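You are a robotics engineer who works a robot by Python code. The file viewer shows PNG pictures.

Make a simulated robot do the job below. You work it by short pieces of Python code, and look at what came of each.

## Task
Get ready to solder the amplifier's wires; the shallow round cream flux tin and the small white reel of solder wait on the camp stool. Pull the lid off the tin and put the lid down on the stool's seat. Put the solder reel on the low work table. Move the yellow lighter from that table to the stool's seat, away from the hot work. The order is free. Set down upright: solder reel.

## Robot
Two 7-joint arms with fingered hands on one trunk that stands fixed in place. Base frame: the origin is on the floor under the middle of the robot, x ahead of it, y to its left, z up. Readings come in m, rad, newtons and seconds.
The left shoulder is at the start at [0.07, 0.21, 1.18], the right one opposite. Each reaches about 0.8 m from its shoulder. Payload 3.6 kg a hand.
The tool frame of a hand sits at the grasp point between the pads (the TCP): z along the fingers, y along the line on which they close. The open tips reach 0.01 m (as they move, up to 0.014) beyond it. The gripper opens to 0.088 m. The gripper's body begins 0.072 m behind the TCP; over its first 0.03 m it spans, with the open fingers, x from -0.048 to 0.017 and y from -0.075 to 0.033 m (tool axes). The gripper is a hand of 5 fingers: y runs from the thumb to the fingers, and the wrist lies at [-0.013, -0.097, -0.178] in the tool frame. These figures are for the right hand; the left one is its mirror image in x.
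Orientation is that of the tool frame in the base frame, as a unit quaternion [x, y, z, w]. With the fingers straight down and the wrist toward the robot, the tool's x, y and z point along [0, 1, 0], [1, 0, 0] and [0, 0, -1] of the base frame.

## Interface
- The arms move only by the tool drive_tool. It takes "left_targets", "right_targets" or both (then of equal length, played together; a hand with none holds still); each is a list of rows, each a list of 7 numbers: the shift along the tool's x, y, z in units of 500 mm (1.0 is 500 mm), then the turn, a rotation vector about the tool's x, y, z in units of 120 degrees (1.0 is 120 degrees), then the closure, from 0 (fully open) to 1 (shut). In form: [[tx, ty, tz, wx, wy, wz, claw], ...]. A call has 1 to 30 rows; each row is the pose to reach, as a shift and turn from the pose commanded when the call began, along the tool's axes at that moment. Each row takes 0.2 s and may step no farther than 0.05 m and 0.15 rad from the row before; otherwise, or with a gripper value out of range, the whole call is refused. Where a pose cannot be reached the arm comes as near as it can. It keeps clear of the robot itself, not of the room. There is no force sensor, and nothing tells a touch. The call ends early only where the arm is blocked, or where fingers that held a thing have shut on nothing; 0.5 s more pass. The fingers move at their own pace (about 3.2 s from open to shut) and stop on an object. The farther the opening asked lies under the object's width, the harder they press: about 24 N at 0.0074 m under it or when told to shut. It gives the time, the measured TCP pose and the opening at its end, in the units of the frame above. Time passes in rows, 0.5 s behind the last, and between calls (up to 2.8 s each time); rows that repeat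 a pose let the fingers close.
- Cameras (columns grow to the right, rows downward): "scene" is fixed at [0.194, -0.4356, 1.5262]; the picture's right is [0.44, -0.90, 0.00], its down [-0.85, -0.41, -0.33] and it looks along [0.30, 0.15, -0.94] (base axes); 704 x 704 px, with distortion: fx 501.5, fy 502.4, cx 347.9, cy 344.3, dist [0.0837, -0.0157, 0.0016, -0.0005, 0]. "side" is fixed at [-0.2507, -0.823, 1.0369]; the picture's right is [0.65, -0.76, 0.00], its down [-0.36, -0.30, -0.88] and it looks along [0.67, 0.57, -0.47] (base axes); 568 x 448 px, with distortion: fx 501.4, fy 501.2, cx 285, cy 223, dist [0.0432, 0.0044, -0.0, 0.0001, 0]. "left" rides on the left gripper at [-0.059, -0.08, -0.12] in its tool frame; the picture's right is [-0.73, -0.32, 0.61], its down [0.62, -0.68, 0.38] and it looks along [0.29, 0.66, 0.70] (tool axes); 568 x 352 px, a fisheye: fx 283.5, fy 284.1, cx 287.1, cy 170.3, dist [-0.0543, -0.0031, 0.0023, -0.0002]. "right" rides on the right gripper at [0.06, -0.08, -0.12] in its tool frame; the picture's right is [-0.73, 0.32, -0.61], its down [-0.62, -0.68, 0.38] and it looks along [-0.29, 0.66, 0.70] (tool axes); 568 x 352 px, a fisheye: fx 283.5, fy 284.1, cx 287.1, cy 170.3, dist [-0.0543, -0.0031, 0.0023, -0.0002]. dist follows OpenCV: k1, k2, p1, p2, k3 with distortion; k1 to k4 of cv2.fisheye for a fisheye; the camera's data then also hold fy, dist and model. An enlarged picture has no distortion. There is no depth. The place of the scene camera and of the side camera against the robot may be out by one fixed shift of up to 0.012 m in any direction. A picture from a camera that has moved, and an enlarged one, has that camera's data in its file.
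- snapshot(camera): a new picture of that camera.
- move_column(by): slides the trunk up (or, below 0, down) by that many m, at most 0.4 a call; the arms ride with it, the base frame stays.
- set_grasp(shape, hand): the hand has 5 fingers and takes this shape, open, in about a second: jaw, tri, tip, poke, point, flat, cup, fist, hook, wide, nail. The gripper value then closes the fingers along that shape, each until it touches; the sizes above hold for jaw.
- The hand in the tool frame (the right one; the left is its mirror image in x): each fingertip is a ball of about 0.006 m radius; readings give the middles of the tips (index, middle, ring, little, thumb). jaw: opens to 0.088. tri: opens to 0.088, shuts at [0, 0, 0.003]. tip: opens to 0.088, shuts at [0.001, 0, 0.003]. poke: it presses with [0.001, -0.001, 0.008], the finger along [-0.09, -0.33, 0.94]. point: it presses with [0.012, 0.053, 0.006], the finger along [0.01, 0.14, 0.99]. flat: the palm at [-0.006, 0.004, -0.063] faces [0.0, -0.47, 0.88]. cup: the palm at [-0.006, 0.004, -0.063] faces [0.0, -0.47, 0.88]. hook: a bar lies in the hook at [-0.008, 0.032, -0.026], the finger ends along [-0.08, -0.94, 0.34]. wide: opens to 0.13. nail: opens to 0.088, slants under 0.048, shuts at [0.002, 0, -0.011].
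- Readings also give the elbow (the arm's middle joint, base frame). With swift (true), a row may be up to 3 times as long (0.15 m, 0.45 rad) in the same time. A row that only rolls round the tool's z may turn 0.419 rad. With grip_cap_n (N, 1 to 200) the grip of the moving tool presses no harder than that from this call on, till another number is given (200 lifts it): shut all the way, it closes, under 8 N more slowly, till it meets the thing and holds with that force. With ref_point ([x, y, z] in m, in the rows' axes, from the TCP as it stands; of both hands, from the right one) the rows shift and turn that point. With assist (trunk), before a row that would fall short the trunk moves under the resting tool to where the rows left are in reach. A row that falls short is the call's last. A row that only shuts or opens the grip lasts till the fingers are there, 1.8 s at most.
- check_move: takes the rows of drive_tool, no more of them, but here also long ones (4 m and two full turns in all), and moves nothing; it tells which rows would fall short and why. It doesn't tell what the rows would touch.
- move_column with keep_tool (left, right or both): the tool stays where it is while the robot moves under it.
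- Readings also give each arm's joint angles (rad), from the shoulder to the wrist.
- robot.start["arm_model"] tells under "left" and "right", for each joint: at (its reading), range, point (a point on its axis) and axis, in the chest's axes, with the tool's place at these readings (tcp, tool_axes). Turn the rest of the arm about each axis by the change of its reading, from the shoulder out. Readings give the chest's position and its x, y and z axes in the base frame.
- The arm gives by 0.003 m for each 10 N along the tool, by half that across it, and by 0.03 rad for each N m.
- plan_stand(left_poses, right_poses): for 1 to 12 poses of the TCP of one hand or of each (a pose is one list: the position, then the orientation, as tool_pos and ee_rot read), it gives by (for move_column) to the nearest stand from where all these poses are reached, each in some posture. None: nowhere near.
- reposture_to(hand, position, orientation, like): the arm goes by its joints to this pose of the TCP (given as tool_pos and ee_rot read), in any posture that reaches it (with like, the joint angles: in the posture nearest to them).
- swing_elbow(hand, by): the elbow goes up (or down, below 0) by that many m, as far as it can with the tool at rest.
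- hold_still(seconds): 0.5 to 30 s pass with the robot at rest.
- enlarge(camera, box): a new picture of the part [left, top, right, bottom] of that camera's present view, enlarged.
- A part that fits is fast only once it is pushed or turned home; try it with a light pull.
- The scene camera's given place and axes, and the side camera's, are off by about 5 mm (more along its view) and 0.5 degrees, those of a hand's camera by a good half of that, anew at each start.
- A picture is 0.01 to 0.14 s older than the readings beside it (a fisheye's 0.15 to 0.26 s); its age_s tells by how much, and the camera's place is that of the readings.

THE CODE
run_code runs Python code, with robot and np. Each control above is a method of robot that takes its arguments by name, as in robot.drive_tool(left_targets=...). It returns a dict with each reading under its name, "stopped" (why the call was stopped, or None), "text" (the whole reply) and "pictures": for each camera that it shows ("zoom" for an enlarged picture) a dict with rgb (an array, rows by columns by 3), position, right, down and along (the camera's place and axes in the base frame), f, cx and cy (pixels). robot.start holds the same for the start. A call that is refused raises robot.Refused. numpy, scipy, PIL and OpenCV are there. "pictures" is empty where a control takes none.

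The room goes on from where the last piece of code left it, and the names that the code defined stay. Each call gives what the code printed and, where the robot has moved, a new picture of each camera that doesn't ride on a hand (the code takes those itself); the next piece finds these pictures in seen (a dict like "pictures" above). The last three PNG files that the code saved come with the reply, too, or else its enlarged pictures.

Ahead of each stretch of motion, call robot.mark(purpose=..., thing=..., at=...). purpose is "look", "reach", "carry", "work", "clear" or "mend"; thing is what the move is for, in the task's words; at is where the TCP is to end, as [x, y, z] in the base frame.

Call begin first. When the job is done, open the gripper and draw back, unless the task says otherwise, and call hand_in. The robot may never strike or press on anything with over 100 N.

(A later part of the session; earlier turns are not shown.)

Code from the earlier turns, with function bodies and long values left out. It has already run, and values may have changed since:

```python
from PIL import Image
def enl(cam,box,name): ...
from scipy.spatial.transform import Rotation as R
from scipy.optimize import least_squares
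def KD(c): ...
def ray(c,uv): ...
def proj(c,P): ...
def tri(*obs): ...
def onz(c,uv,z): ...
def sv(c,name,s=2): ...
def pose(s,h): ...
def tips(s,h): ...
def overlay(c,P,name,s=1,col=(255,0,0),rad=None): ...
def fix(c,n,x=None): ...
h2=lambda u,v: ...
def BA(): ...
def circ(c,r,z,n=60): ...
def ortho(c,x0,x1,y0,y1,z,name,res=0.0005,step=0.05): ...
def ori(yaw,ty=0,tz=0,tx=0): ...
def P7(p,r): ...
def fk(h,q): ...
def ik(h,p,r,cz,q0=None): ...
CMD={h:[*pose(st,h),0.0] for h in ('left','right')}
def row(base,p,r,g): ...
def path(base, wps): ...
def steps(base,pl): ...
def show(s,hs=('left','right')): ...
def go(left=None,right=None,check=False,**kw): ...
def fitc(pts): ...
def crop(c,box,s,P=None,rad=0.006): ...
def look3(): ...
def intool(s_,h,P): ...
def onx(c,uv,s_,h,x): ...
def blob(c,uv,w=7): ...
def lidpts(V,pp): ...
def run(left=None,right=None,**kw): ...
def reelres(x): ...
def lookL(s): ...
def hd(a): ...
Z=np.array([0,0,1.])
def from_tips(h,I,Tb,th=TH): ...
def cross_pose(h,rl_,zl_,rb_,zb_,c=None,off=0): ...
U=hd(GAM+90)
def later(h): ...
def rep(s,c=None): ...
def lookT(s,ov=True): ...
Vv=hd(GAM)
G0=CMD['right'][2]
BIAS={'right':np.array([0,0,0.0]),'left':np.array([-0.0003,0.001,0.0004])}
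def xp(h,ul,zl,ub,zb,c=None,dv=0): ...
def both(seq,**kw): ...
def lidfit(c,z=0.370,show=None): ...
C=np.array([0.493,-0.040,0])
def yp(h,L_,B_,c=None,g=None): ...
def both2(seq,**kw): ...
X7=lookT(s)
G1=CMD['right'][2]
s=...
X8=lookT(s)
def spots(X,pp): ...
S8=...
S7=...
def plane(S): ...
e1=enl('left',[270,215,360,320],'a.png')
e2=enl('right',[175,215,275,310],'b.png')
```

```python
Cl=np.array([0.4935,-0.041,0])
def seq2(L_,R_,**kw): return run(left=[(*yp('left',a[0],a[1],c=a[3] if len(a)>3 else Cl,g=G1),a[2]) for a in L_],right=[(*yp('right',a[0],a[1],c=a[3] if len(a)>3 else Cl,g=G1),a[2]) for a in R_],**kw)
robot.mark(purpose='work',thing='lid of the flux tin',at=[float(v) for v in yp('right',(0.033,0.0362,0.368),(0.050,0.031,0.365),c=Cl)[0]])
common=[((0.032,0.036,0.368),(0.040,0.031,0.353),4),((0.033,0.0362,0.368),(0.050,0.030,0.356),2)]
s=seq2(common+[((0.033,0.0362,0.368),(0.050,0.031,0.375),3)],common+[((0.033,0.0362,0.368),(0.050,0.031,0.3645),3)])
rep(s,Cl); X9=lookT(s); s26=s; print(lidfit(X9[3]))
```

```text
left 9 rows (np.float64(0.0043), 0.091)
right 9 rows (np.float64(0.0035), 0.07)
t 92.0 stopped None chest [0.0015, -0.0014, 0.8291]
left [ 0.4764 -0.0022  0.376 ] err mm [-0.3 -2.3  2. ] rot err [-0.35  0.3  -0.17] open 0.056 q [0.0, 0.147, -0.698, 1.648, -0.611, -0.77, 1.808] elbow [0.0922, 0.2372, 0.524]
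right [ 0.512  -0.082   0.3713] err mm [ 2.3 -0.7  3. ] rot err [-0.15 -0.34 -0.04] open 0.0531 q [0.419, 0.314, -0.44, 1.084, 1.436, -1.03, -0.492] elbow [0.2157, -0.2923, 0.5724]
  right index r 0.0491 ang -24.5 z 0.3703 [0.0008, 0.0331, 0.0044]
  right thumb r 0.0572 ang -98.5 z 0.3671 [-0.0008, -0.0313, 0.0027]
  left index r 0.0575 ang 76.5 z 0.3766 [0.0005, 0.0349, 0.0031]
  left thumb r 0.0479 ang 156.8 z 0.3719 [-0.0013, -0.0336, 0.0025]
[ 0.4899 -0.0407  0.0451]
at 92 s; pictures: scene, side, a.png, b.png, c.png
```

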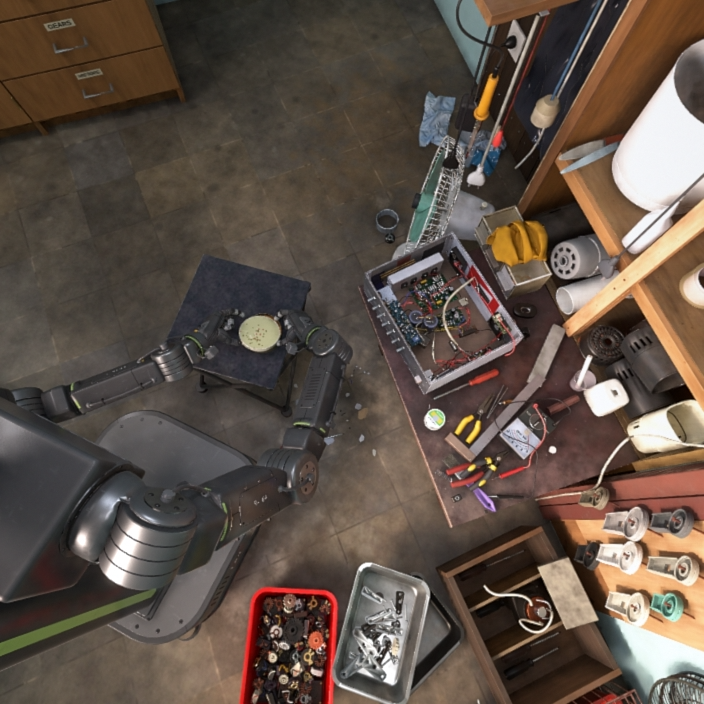

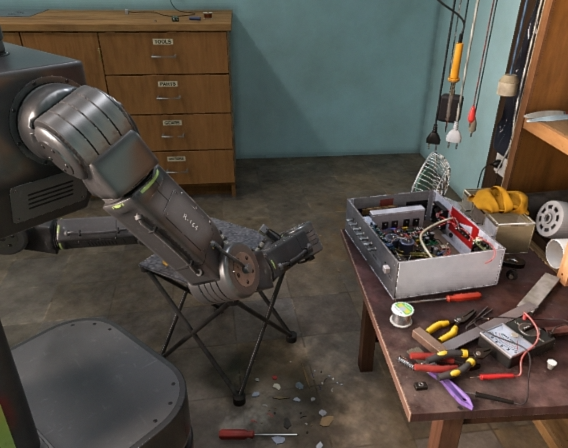

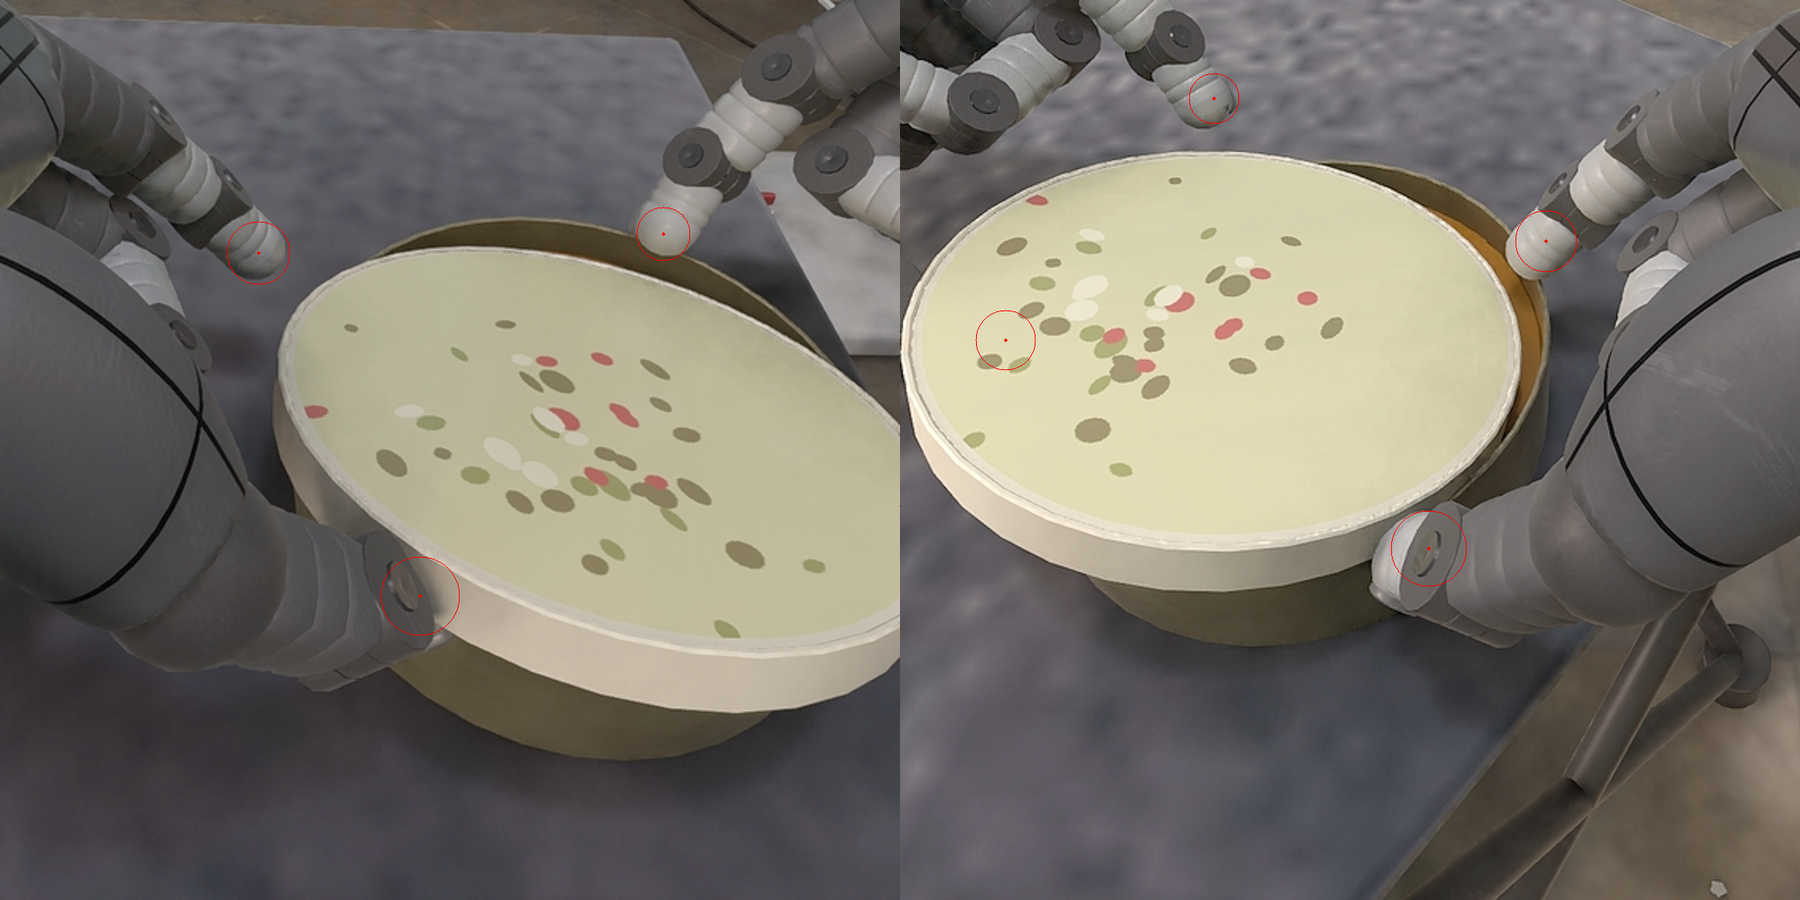

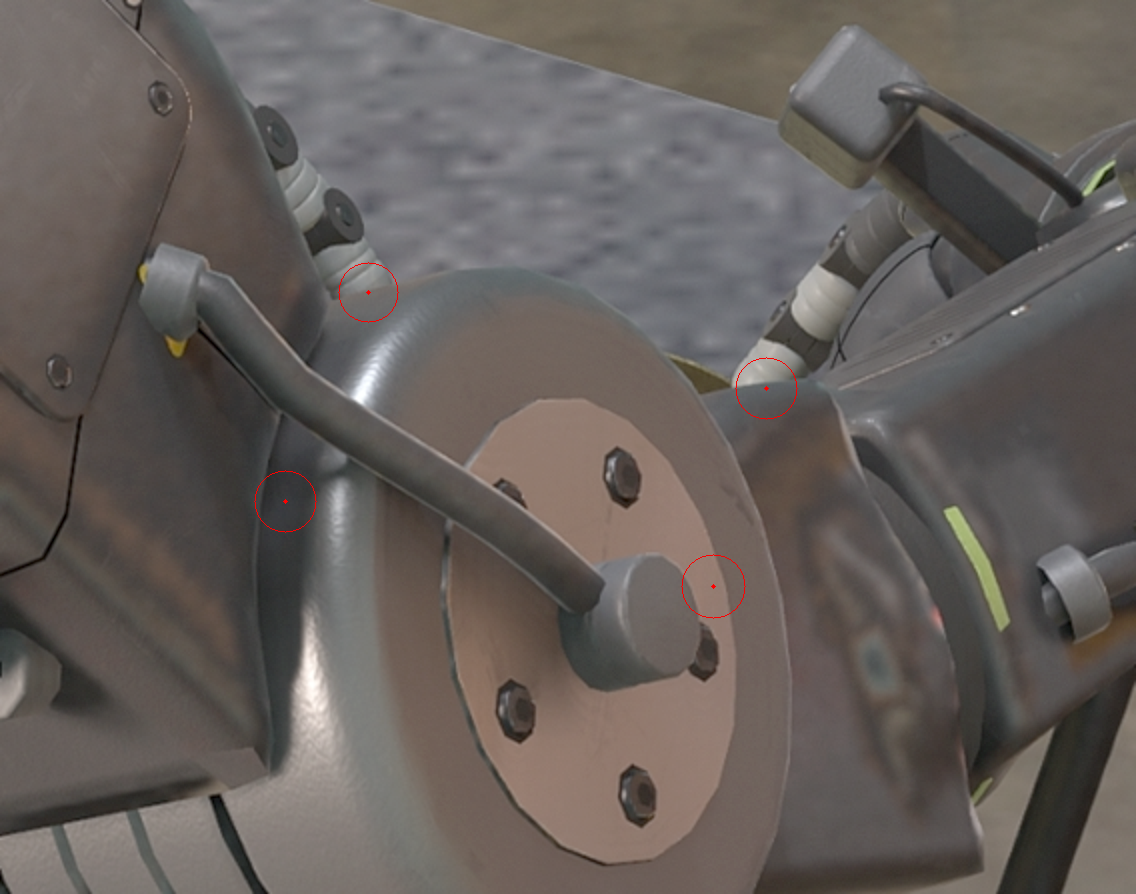

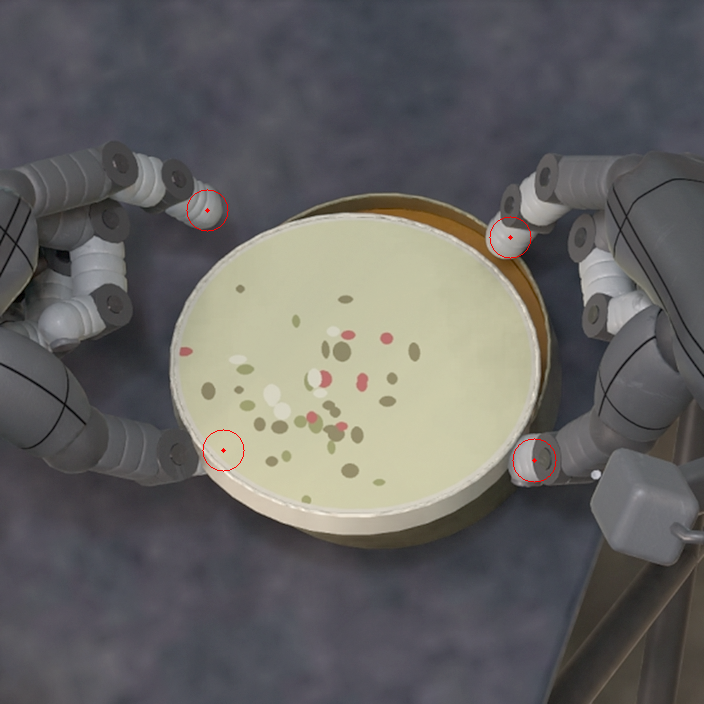

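```python
X9b=lookT(s,False)
def T3(X,sc,l,r): 
    k=568/900; return tri((fix(X[3],'scene'),sc),(fix(X[0],'left'),(l[0]*k,l[1]*k)),(fix(X[1],'right'),((r[0]-900)*k,r[1]*k)))
S9=[T3(X9,*a) for a in [((240.5,289),(351,328),(1175,181)),((186,351),(316,411),(1037,201)),((208.5,391),(391,462),(1012,246)),((350,471),(745,554),(1092,430)),((414,351.5),(655,369),(1332,328)),((379,482.5),(814,566),(1120,469))]]
for x in S9: print(x)
S9=np.array([x[0] for x in S9])
M7=S7-np.array([0.4953,-0.0395,0.3701]); M7[:,2]=0
def lidpose(S,idx=None):
    M=M7 if idx is None else M7[idx]
    r_,_=R.align_vectors(S-S.mean(0),M-M.mean(0)); return S.mean(0)-r_.apply(M.mean(0)),r_
c9,r9=lidpose(S9); n9=r9.apply(Z); print(c9,n9,np.degrees(np.arccos(n9[2])),np.degrees(np.arctan2(n9[1],n9[0])))
for a in range(0,360,30): print(a,c9+r9.apply(0.049*hd(a)),c9+r9.apply(0.049*hd(a)-0.009*Z))
cS=fix(X9[3],'scene'); print('body rim',fitc(np.array([onz(cS,uv,0.369) for uv in [(295,215),(340,198),(395,194),(450,205),(530,277),(548,325),(551,365),(543,410)]])))
```

```text
(array([ 0.4901, -0.0055,  0.377 ]), [0.0007, 0.0012, 0.0019])
(array([ 0.4662, -0.004 ,  0.3841]), [0.0009, 0.0011, 0.0019])
(array([ 0.4587, -0.0158,  0.3861]), [0.0007, 0.0011, 0.0018])
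(array([ 0.4556, -0.061 ,  0.3859]), [0.0008, 0.0011, 0.0018])
(array([ 0.4956, -0.0559,  0.374 ]), [0.001, 0.0012, 0.002])
(array([ 0.4562, -0.0694,  0.3855]), [0.0008, 0.001, 0.0018])
[ 0.4855 -0.0445  0.3774] [ 0.2856 -0.0247  0.958 ] 16.661010326201993 -4.950445214820023
0 [ 0.5322 -0.0387  0.3636] [ 0.5296 -0.0384  0.355 ]
30 [ 0.5233 -0.0151  0.3668] [ 0.5207 -0.0149  0.3582]
60 [0.5043 0.0006 0.3729] [0.5018 0.0008 0.3643]
90 [0.4803 0.0042 0.3802] [0.4777 0.0044 0.3716]
120 [ 0.4577 -0.0052  0.3867] [ 0.4551 -0.005   0.3781]
150 [ 0.4425 -0.0252  0.3907] [ 0.4399 -0.0249  0.3821]
180 [ 0.4388 -0.0503  0.3911] [ 0.4363 -0.05    0.3825]
210 [ 0.4477 -0.0738  0.3879] [ 0.4451 -0.0736  0.3793]
240 [ 0.4667 -0.0895  0.3818] [ 0.4641 -0.0893  0.3732]
270 [ 0.4907 -0.0931  0.3745] [ 0.4882 -0.0929  0.3659]
300 [ 0.5134 -0.0837  0.368 ] [ 0.5108 -0.0835  0.3594]
330 [ 0.5285 -0.0637  0.364 ] [ 0.526  -0.0635  0.3554]
body rim (array([ 0.4903, -0.0444,  0.0491]), np.float64(0.0005084641119179958))
at 92 s; pictures: a.png, b.png, c.png
```

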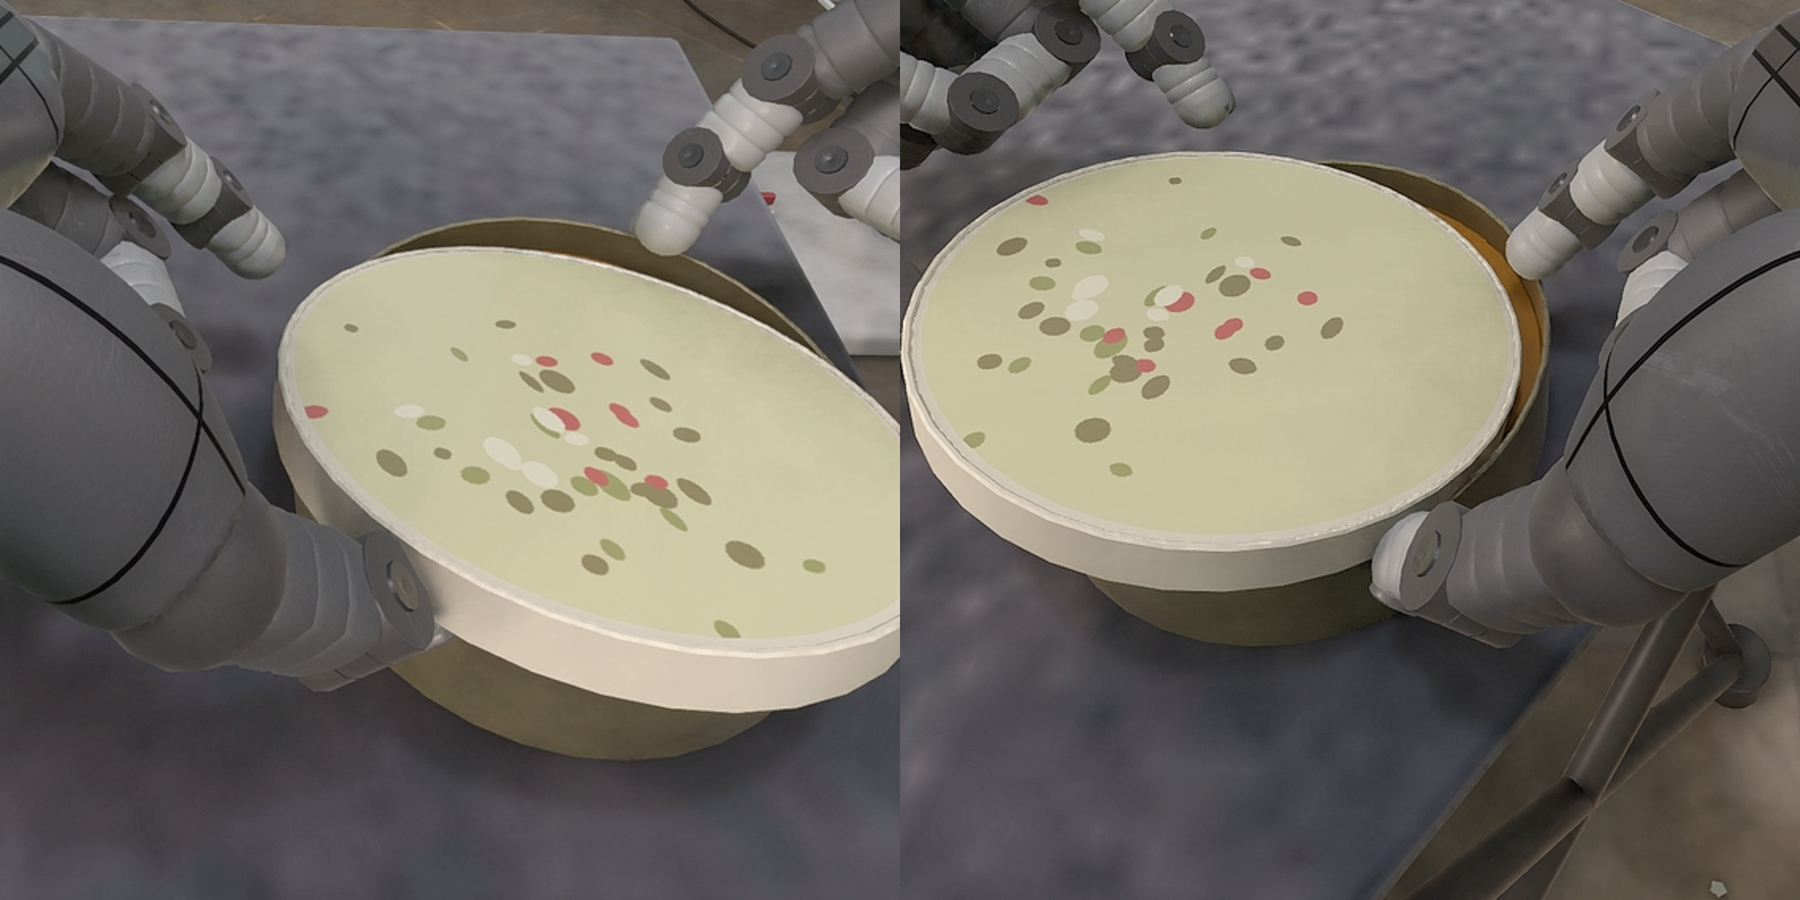

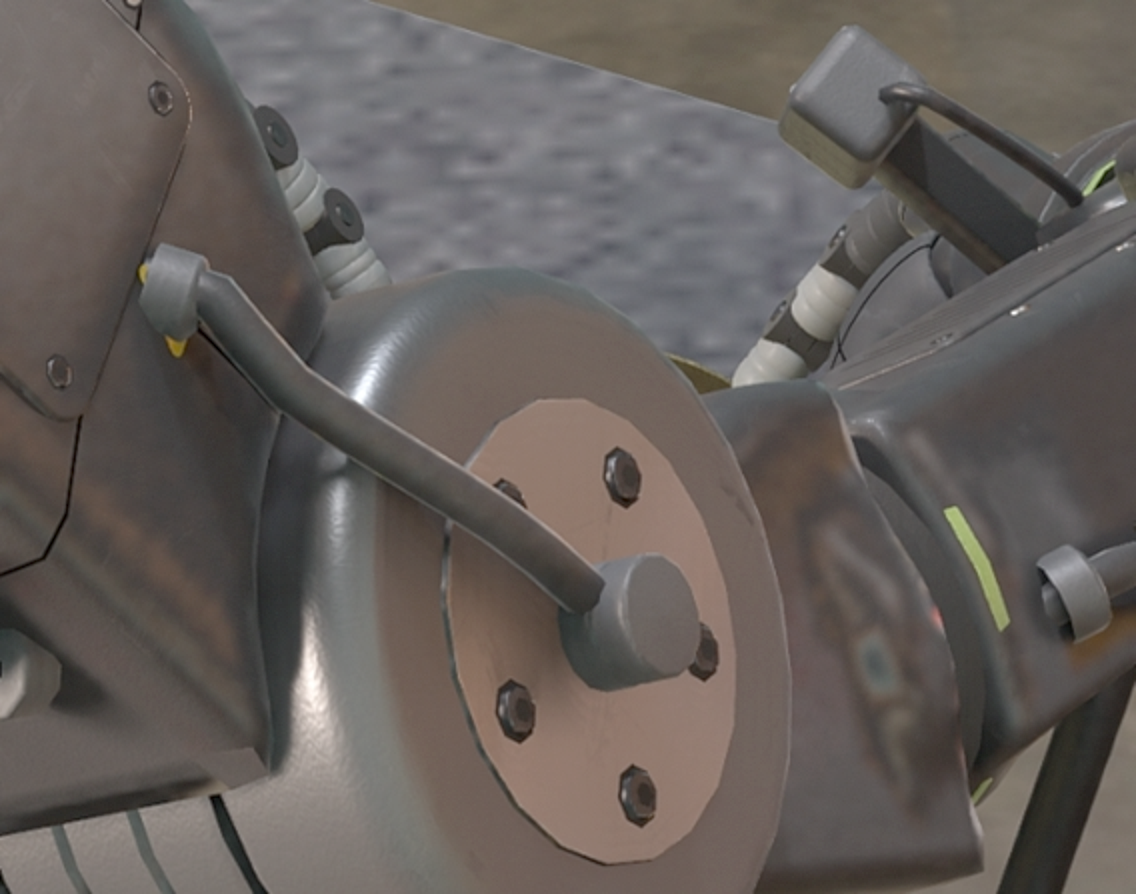

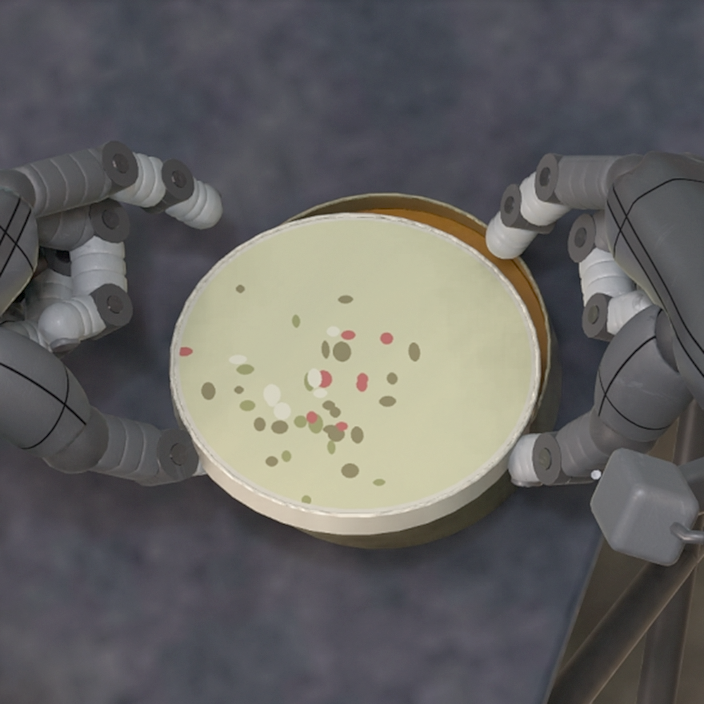

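```python
def cur_tips(h):
    p,r,g=CMD[h]; d=((1-g)*0.0885+0.0115)/2
    return p+r.apply([0,d,0.0028]),p+r.apply([0,-d,0.0028])
def tp(h,I,Tb,g=None):
    p,r,g2=from_tips(h,np.array(I),np.array(Tb)); return p,r,(CMD[h][2] if g is None else g)
LI,LT=cur_tips('left'); RI,RT=cur_tips('right'); print(LI,LT,RI,RT)
wl=[(*tp('left',LI+0.005*hd(140),LT+0.009*hd(140)-0.001*Z),3),(*tp('left',LI+0.007*hd(170),LT+0.019*hd(140)-0.005*Z),4)]
wr=[(*tp('right',RI+0.003*hd(-70)+0.003*Z,RT+0.003*hd(-70)),3),(*tp('right',RI+0.004*hd(-100)+0.007*Z,RT+0.005*hd(-100)+0.002*Z),4)]
robot.mark(purpose='mend',thing='lid of the flux tin',at=[float(v) for v in wl[-1][0]])
s=run(left=wl,right=wr)
rep(s,Cl); X10=lookT(s); s27=s
```

```text
[0.5071 0.0171 0.3754] [ 0.4487 -0.0197  0.3684] [ 0.5381 -0.0612  0.368 ] [ 0.4795 -0.0981  0.3645]
left 7 rows (np.float64(0.0027), 0.037)
right 7 rows (np.float64(0.0013), 0.014)
t 93.9 stopped None chest [0.002, -0.0013, 0.8296]
left [0.4671 0.0065 0.3722] err mm [ 0.9 -0.5  0.7] rot err [-0.3  -0.12 -0.16] open 0.0584 q [0.021, 0.29, -0.761, 1.67, -0.539, -0.609, 1.765] elbow [0.0987, 0.2795, 0.5279]
right [ 0.5087 -0.085   0.3743] err mm [-0.1  0.8  1.5] rot err [-0.04  0.16 -0.07] open 0.0604 q [0.389, 0.319, -0.405, 1.1, 1.487, -1.028, -0.578] elbow [0.2048, -0.2941, 0.5688]
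  right index r 0.0495 ang -28.3 z 0.3754 [-0.0006, 0.0349, 0.0035]
  right thumb r 0.0636 ang -103.5 z 0.3680 [-0.0005, -0.0354, 0.0024]
  left index r 0.0589 ang 83.5 z 0.3754 [0.0005, 0.0349, 0.0031]
  left thumb r 0.0661 ang 150.1 z 0.3646 [-0.0005, -0.0348, 0.003]
at 94 s; pictures: scene, side, a.png, b.png, c.png
```

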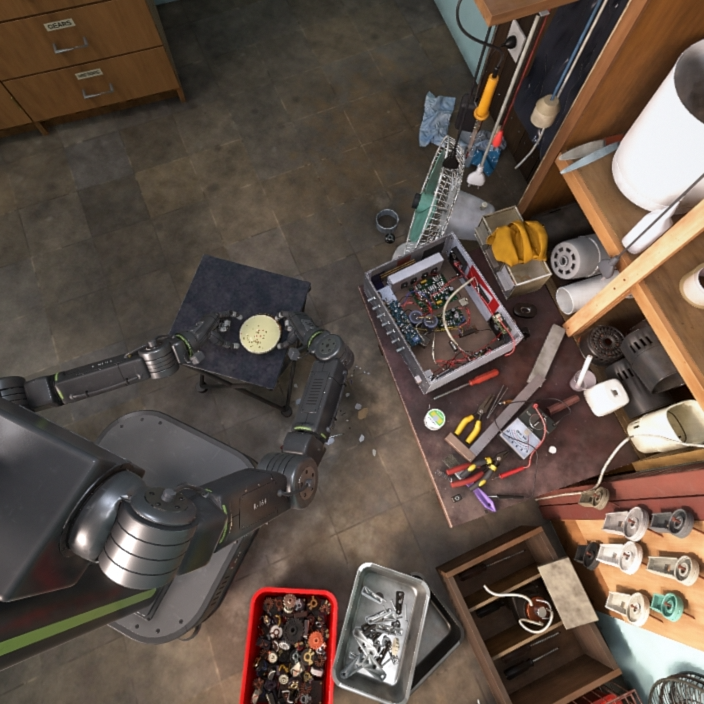

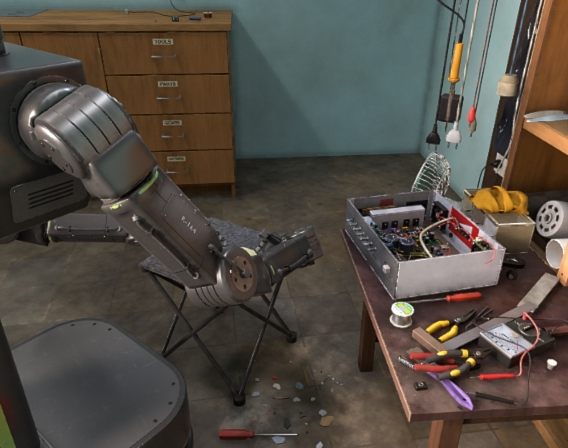

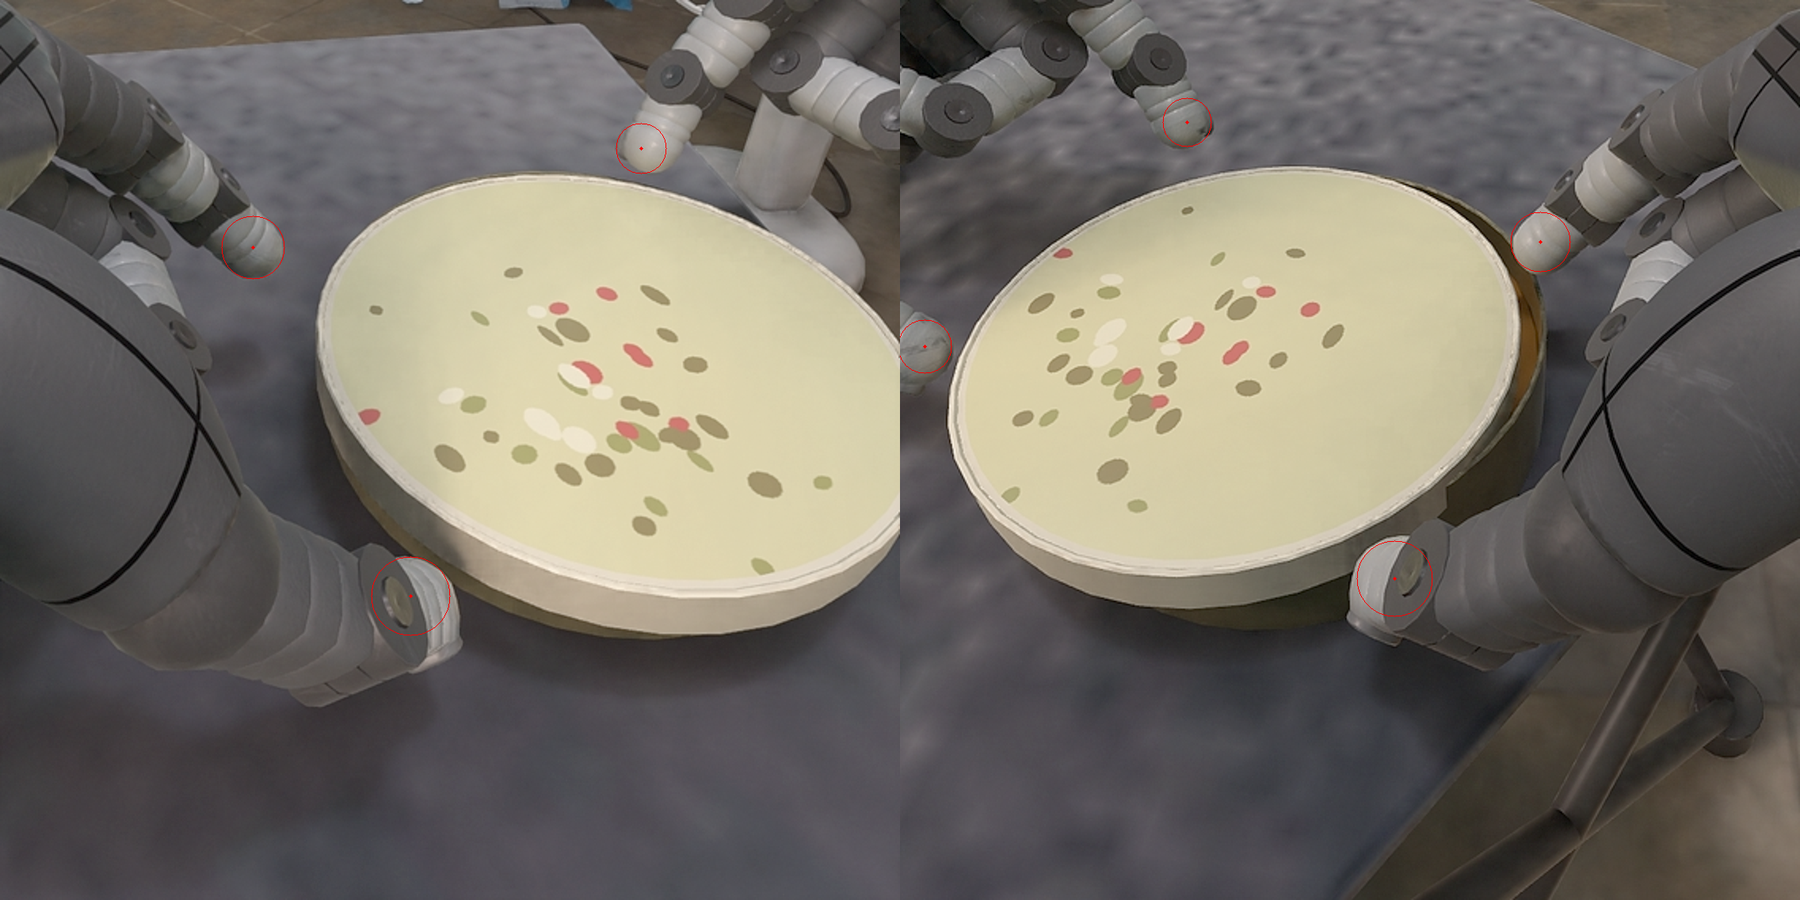

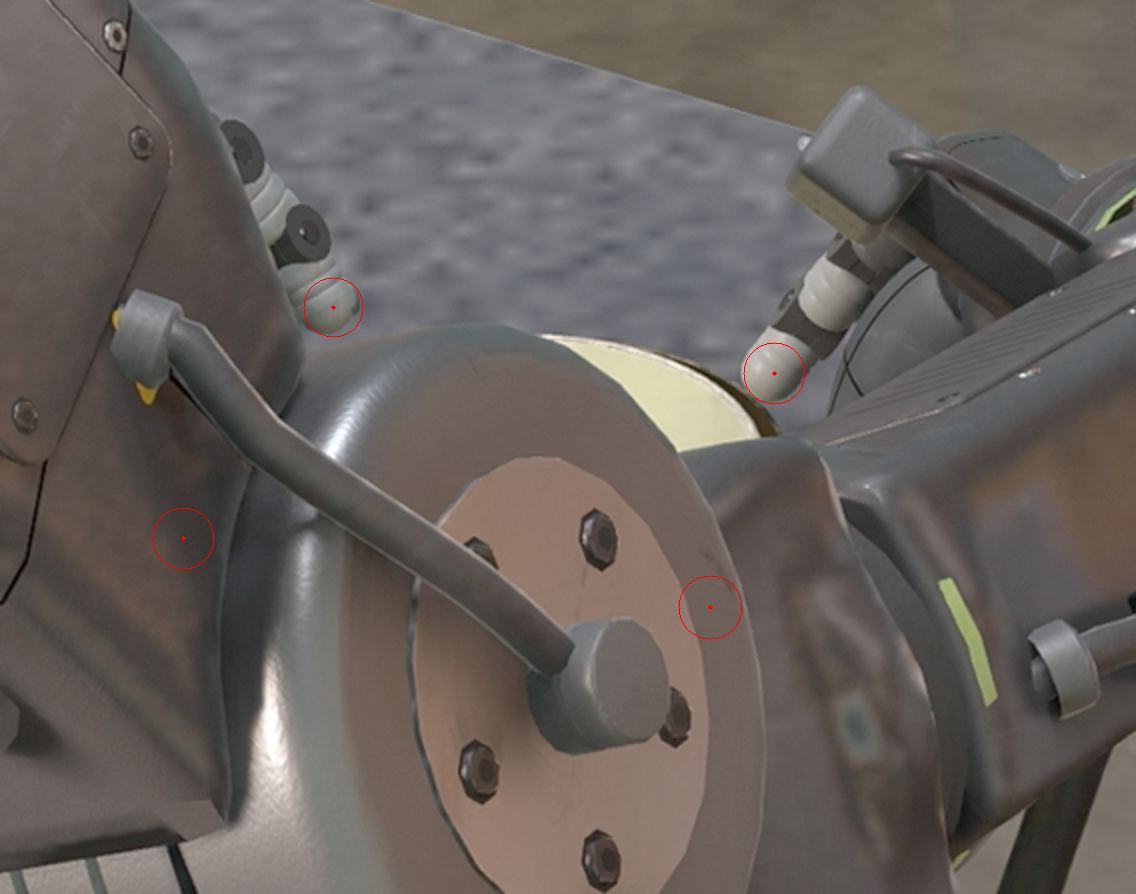

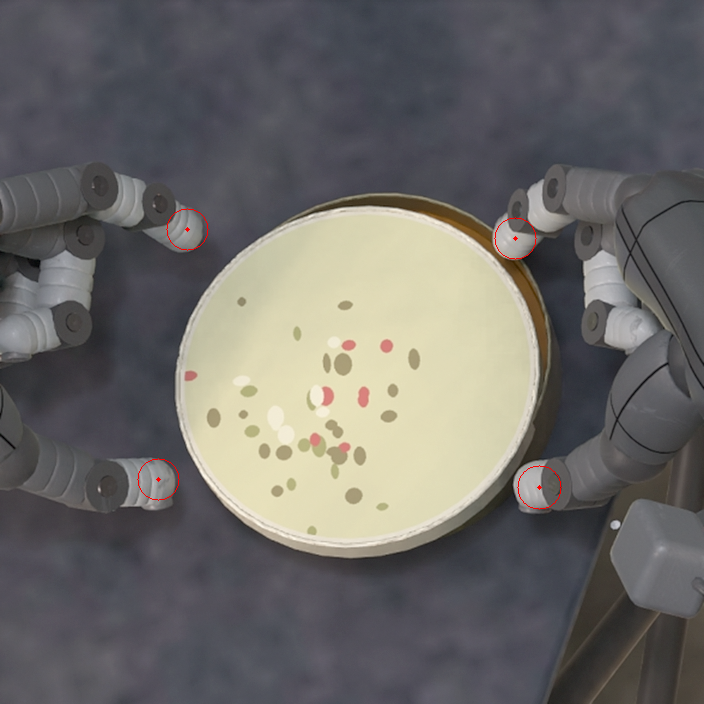

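```python
print(M7)
sp=[((242,301.5),(376,310),(1188,210)), ((191,375.5),(370,415),(1063,253)), ((213.5,418),(450,458),(1041,303)), ((353.5,496),(765,484),(1113,471)), ((414,359),(655,295),(1333,336)), ((382.5,506.5),(822,482),(1137,506))]
res=[T3(X10,*q) for q in sp]
print(res)
s=robot.hold_still(seconds=0.5)
X11=lookT(s)
rep(s,np.array([0.491,-0.044,0]))
print(s['text'])
```

```text
[[ 0.0089  0.0378  0.    ]
 [-0.0156  0.0425  0.    ]
 [-0.0246  0.0319  0.    ]
 [-0.0326 -0.0124  0.    ]
 [ 0.0091 -0.0128  0.    ]
 [-0.0329 -0.0209  0.    ]]
[(array([ 0.4896, -0.0051,  0.3695]), [0.0006, 0.0004, 0.0004]), (array([ 0.4646, -0.0032,  0.3694]), [0.0005, 0.0002, 0.0004]), (array([ 0.4566, -0.015 ,  0.3692]), [0.0007, 0.0004, 0.0004]), (array([ 0.4535, -0.0605,  0.3695]), [0.0012, 0.0008, 0.0005]), (array([ 0.4952, -0.0562,  0.3699]), [0.0012, 0.0007, 0.0006]), (array([ 0.4542, -0.069 ,  0.3695]), [0.0013, 0.0008, 0.0006])]
  right index r 0.0505 ang -24.2 z 0.3753 [-0.0006, 0.0349, 0.0035]
  right thumb r 0.0603 ang -101.9 z 0.3679 [-0.0005, -0.0354, 0.0024]
  left index r 0.0622 ang 81.4 z 0.3755 [0.0005, 0.0349, 0.0031]
  left thumb r 0.0654 ang 146.6 z 0.3647 [-0.0005, -0.0348, 0.003]
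clock: 94.4
left_tool_pos: [0.4672, 0.0065, 0.3723]
left_ee_rot: [0.55, 0.75, -0.139, 0.341]
left_opening: 0.0584
left_shape: tip
left_fingertips: [[0.0005, 0.0349, 0.0031], [0.0068, -0.0026, -0.0397], [0.0211, -0.0057, -0.047], [0.0306, -0.007, -0.0518], [-0.0005, -0.0348, 0.003]]
left_joint angles: [0.023, 0.29, -0.761, 1.67, -0.538, -0.609, 1.765]
left_elbow: [0.0987, 0.2795, 0.5279]
right_tool_pos: [0.5086, -0.0852, 0.3742]
right_ee_rot: [0.428, 0.828, 0.22, -0.288]
right_opening: 0.0604
right_shape: tip
right_fingertips: [[-0.0006, 0.0349, 0.0035], [-0.007, -0.003, -0.0396], [-0.0212, -0.0055, -0.0463], [-0.0305, -0.0062, -0.0516], [-0.0005, -0.0354, 0.0024]]
right_joint angles: [0.389, 0.319, -0.405, 1.1, 1.487, -1.028, -0.578]
right_elbow: [0.2048, -0.2941, 0.5688]
trunk travel left (down, up): [-0.366, 0.574]
chest position: [0.002, -0.0014, 0.8295]
chest axes: [[1.0, 0.0, -0.002], [0.0, 1.0, 0.0003], [0.002, -0.0003, 1.0]]
at 94 s; pictures: scene, side, a.png, b.png, c.png
```

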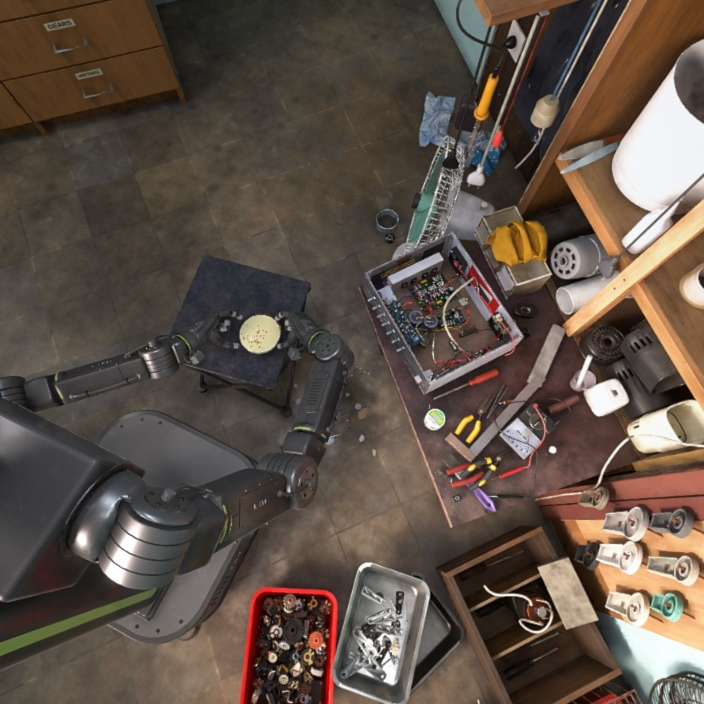

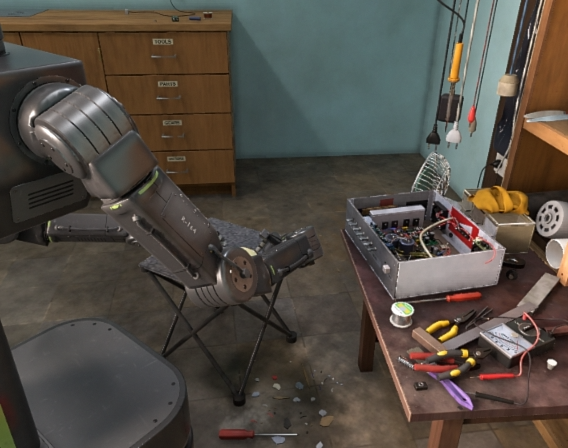

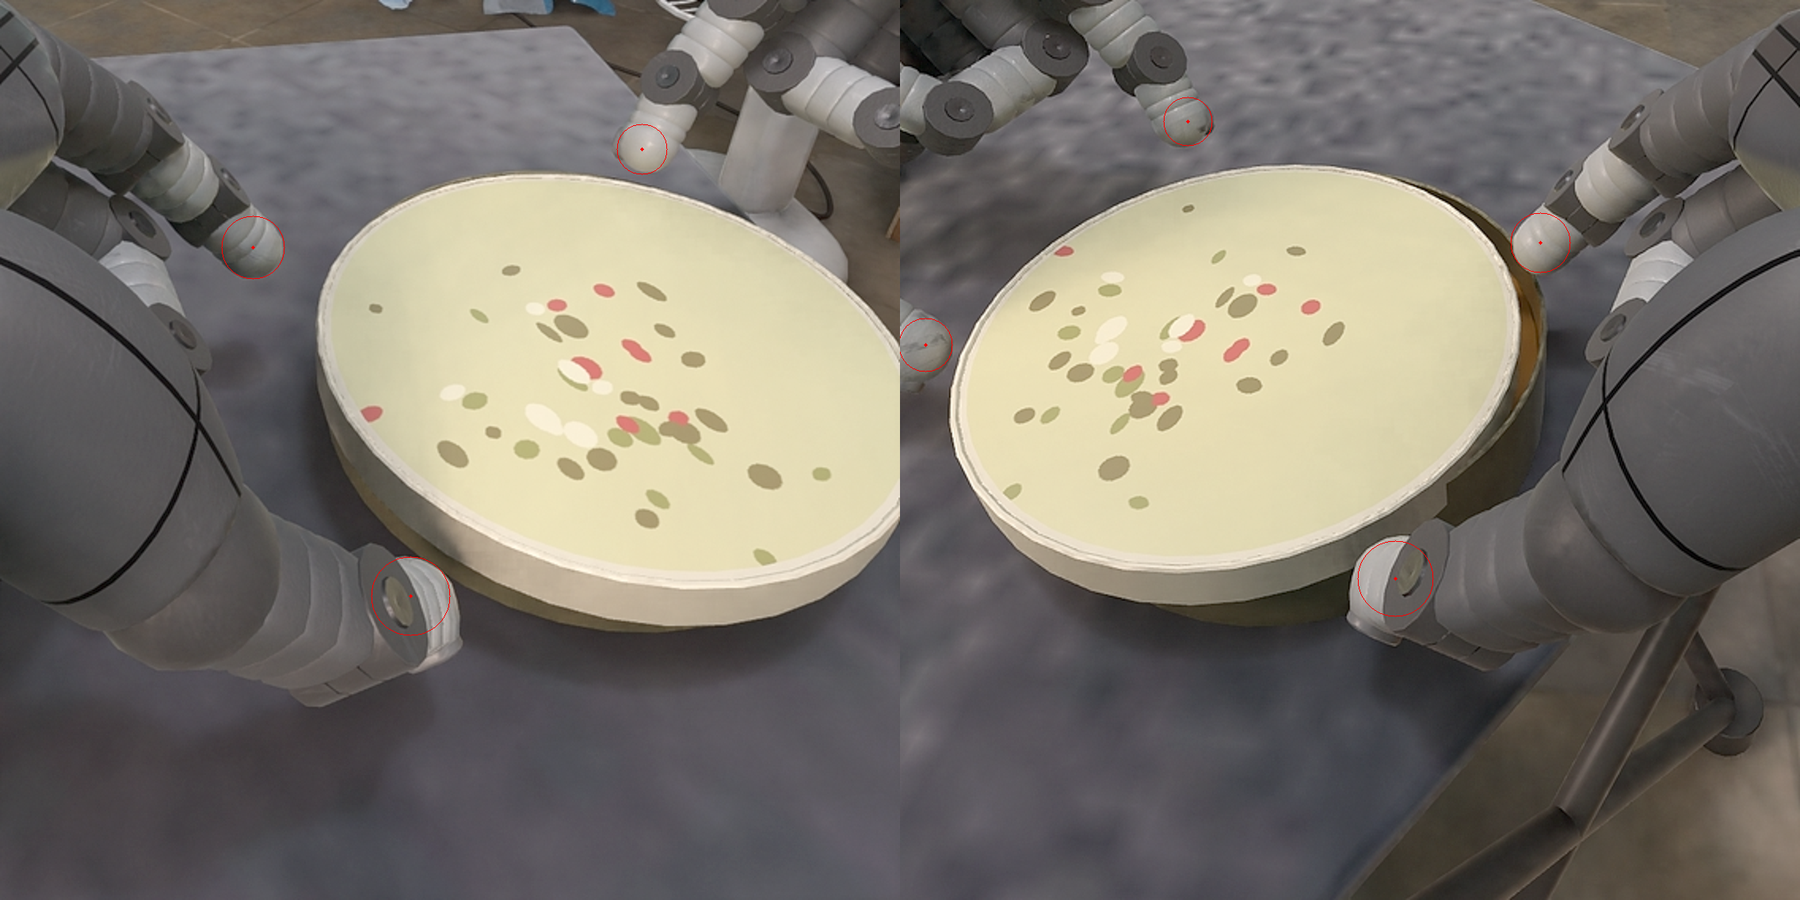

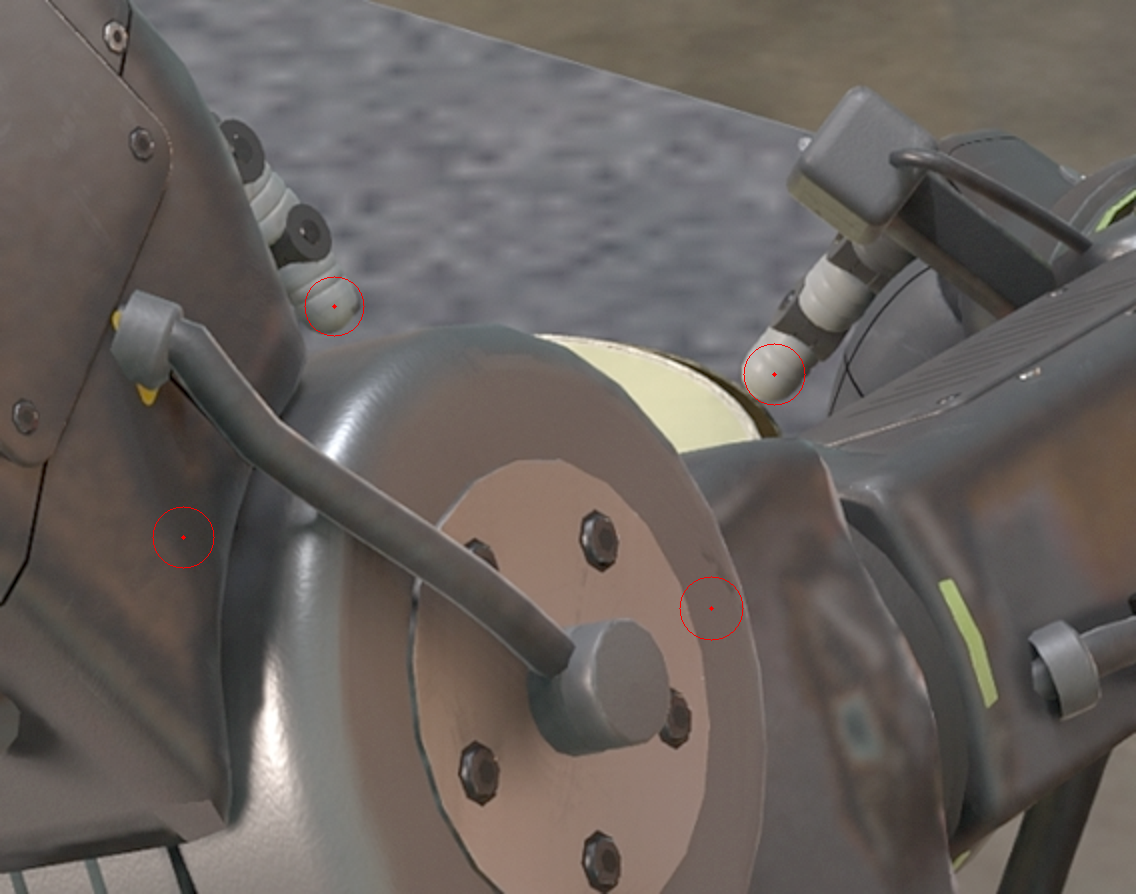

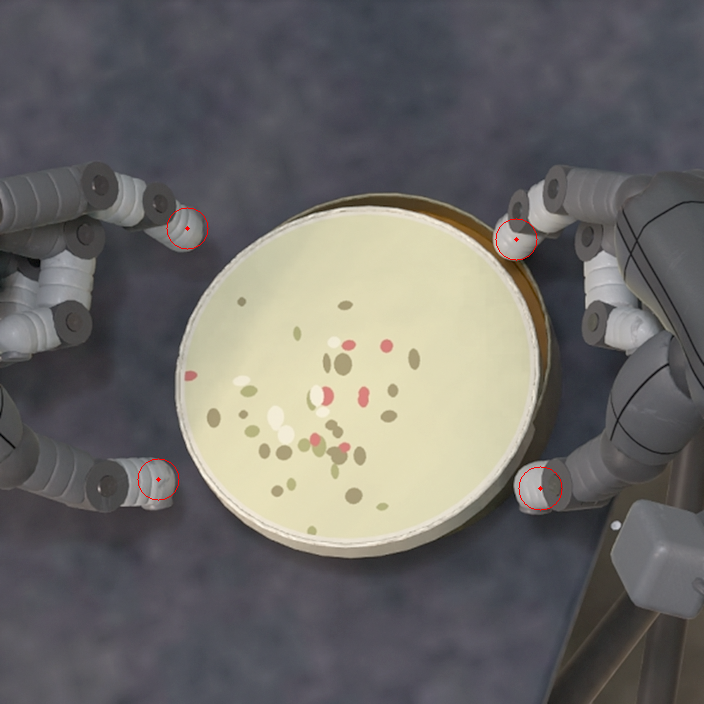

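```python
S=np.array([T3(X11,*q)[0] for q in sp])
Lc,Lr=lidpose(S); print(Lc,Lr.as_rotvec(degrees=True))
print(lidfit(X11[3],0.3695))
sc=fix(X11[3],'scene'); rc=fix(X11[1],'right'); lc=fix(X11[0],'left'); k=568/900
# lid outer edge in the scene picture
lid_uv=[(176,385),(190,318),(232,257),(300,216),(370,206),(440,220),(500,268),(533,330),(538,380),(520,460),(470,517),(400,544),(340,547),(270,528),(210,477)]
P=np.array([onz(sc,uv,0.3695) for uv in lid_uv])
f=least_squares(lambda x:np.hypot(P[:,0]-x[0],P[:,1]-x[1])-x[2],[0.49,-0.04,0.049]); print(f.x,np.round(f.fun,4))
rim_uv=[(290,219),(330,201),(380,193),(430,199),(470,216),(540,290),(551,350),(548,390)]
for z in (0.361,0.365,0.369):
    P=np.array([onz(sc,uv,z) for uv in rim_uv])
    f=least_squares(lambda x:np.hypot(P[:,0]-x[0],P[:,1]-x[1])-x[2],[0.49,-0.04,0.049]); print(z,f.x,np.round(f.fun,4))
    P=np.array([onz(rc,((u-900)*k,v*k),z) for u,v in [(1400,176),(1450,192),(1495,222),(1543,290),(1543,340),(1527,392),(1495,440),(1450,480)]])
    f=least_squares(lambda x:np.hypot(P[:,0]-x[0],P[:,1]-x[1])-x[2],[0.49,-0.04,0.049]); print('  r',z,f.x,np.round(f.fun,4))
a=enl('right',[240,180,310,260],'a.png'); b=enl('left',[285,140,365,240],'b.png')
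```

```text
[ 0.4847 -0.0442  0.3697] [-0.264  -0.4929  6.2727]
[ 0.485  -0.0431  0.047 ]
[ 0.485  -0.0438  0.0496] [-0.      0.0003  0.0009  0.0008  0.0001 -0.     -0.0013 -0.0011 -0.0009  0.0014  0.0021  0.0005 -0.0005 -0.001  -0.0014]
0.361 [ 0.4934 -0.0422  0.0487] [-0.0002  0.0001  0.0002  0.0001 -0.0003  0.0001 -0.0003  0.0002]
  r 0.361 [ 0.4939 -0.0393  0.0508] [-0.0001  0.0002 -0.0003  0.0004 -0.0002 -0.0002  0.0001  0.0001]
0.365 [ 0.4924 -0.0435  0.0485] [-0.0002  0.0001  0.0002  0.0001 -0.0003  0.0001 -0.0003  0.0002]
  r 0.365 [ 0.4925 -0.0432  0.0493] [-0.0001  0.0002 -0.0002  0.0004 -0.0002 -0.0002  0.0001  0.0001]
0.369 [ 0.4913 -0.0448  0.0483] [-0.0002  0.0001  0.0002  0.0001 -0.0003  0.0001 -0.0003  0.0002]
  r 0.369 [ 0.4911 -0.0472  0.0477] [-0.0001  0.0002 -0.0002  0.0004 -0.0002 -0.0002  0.0001  0.0001]
at 94 s; pictures: a.png, b.png
```

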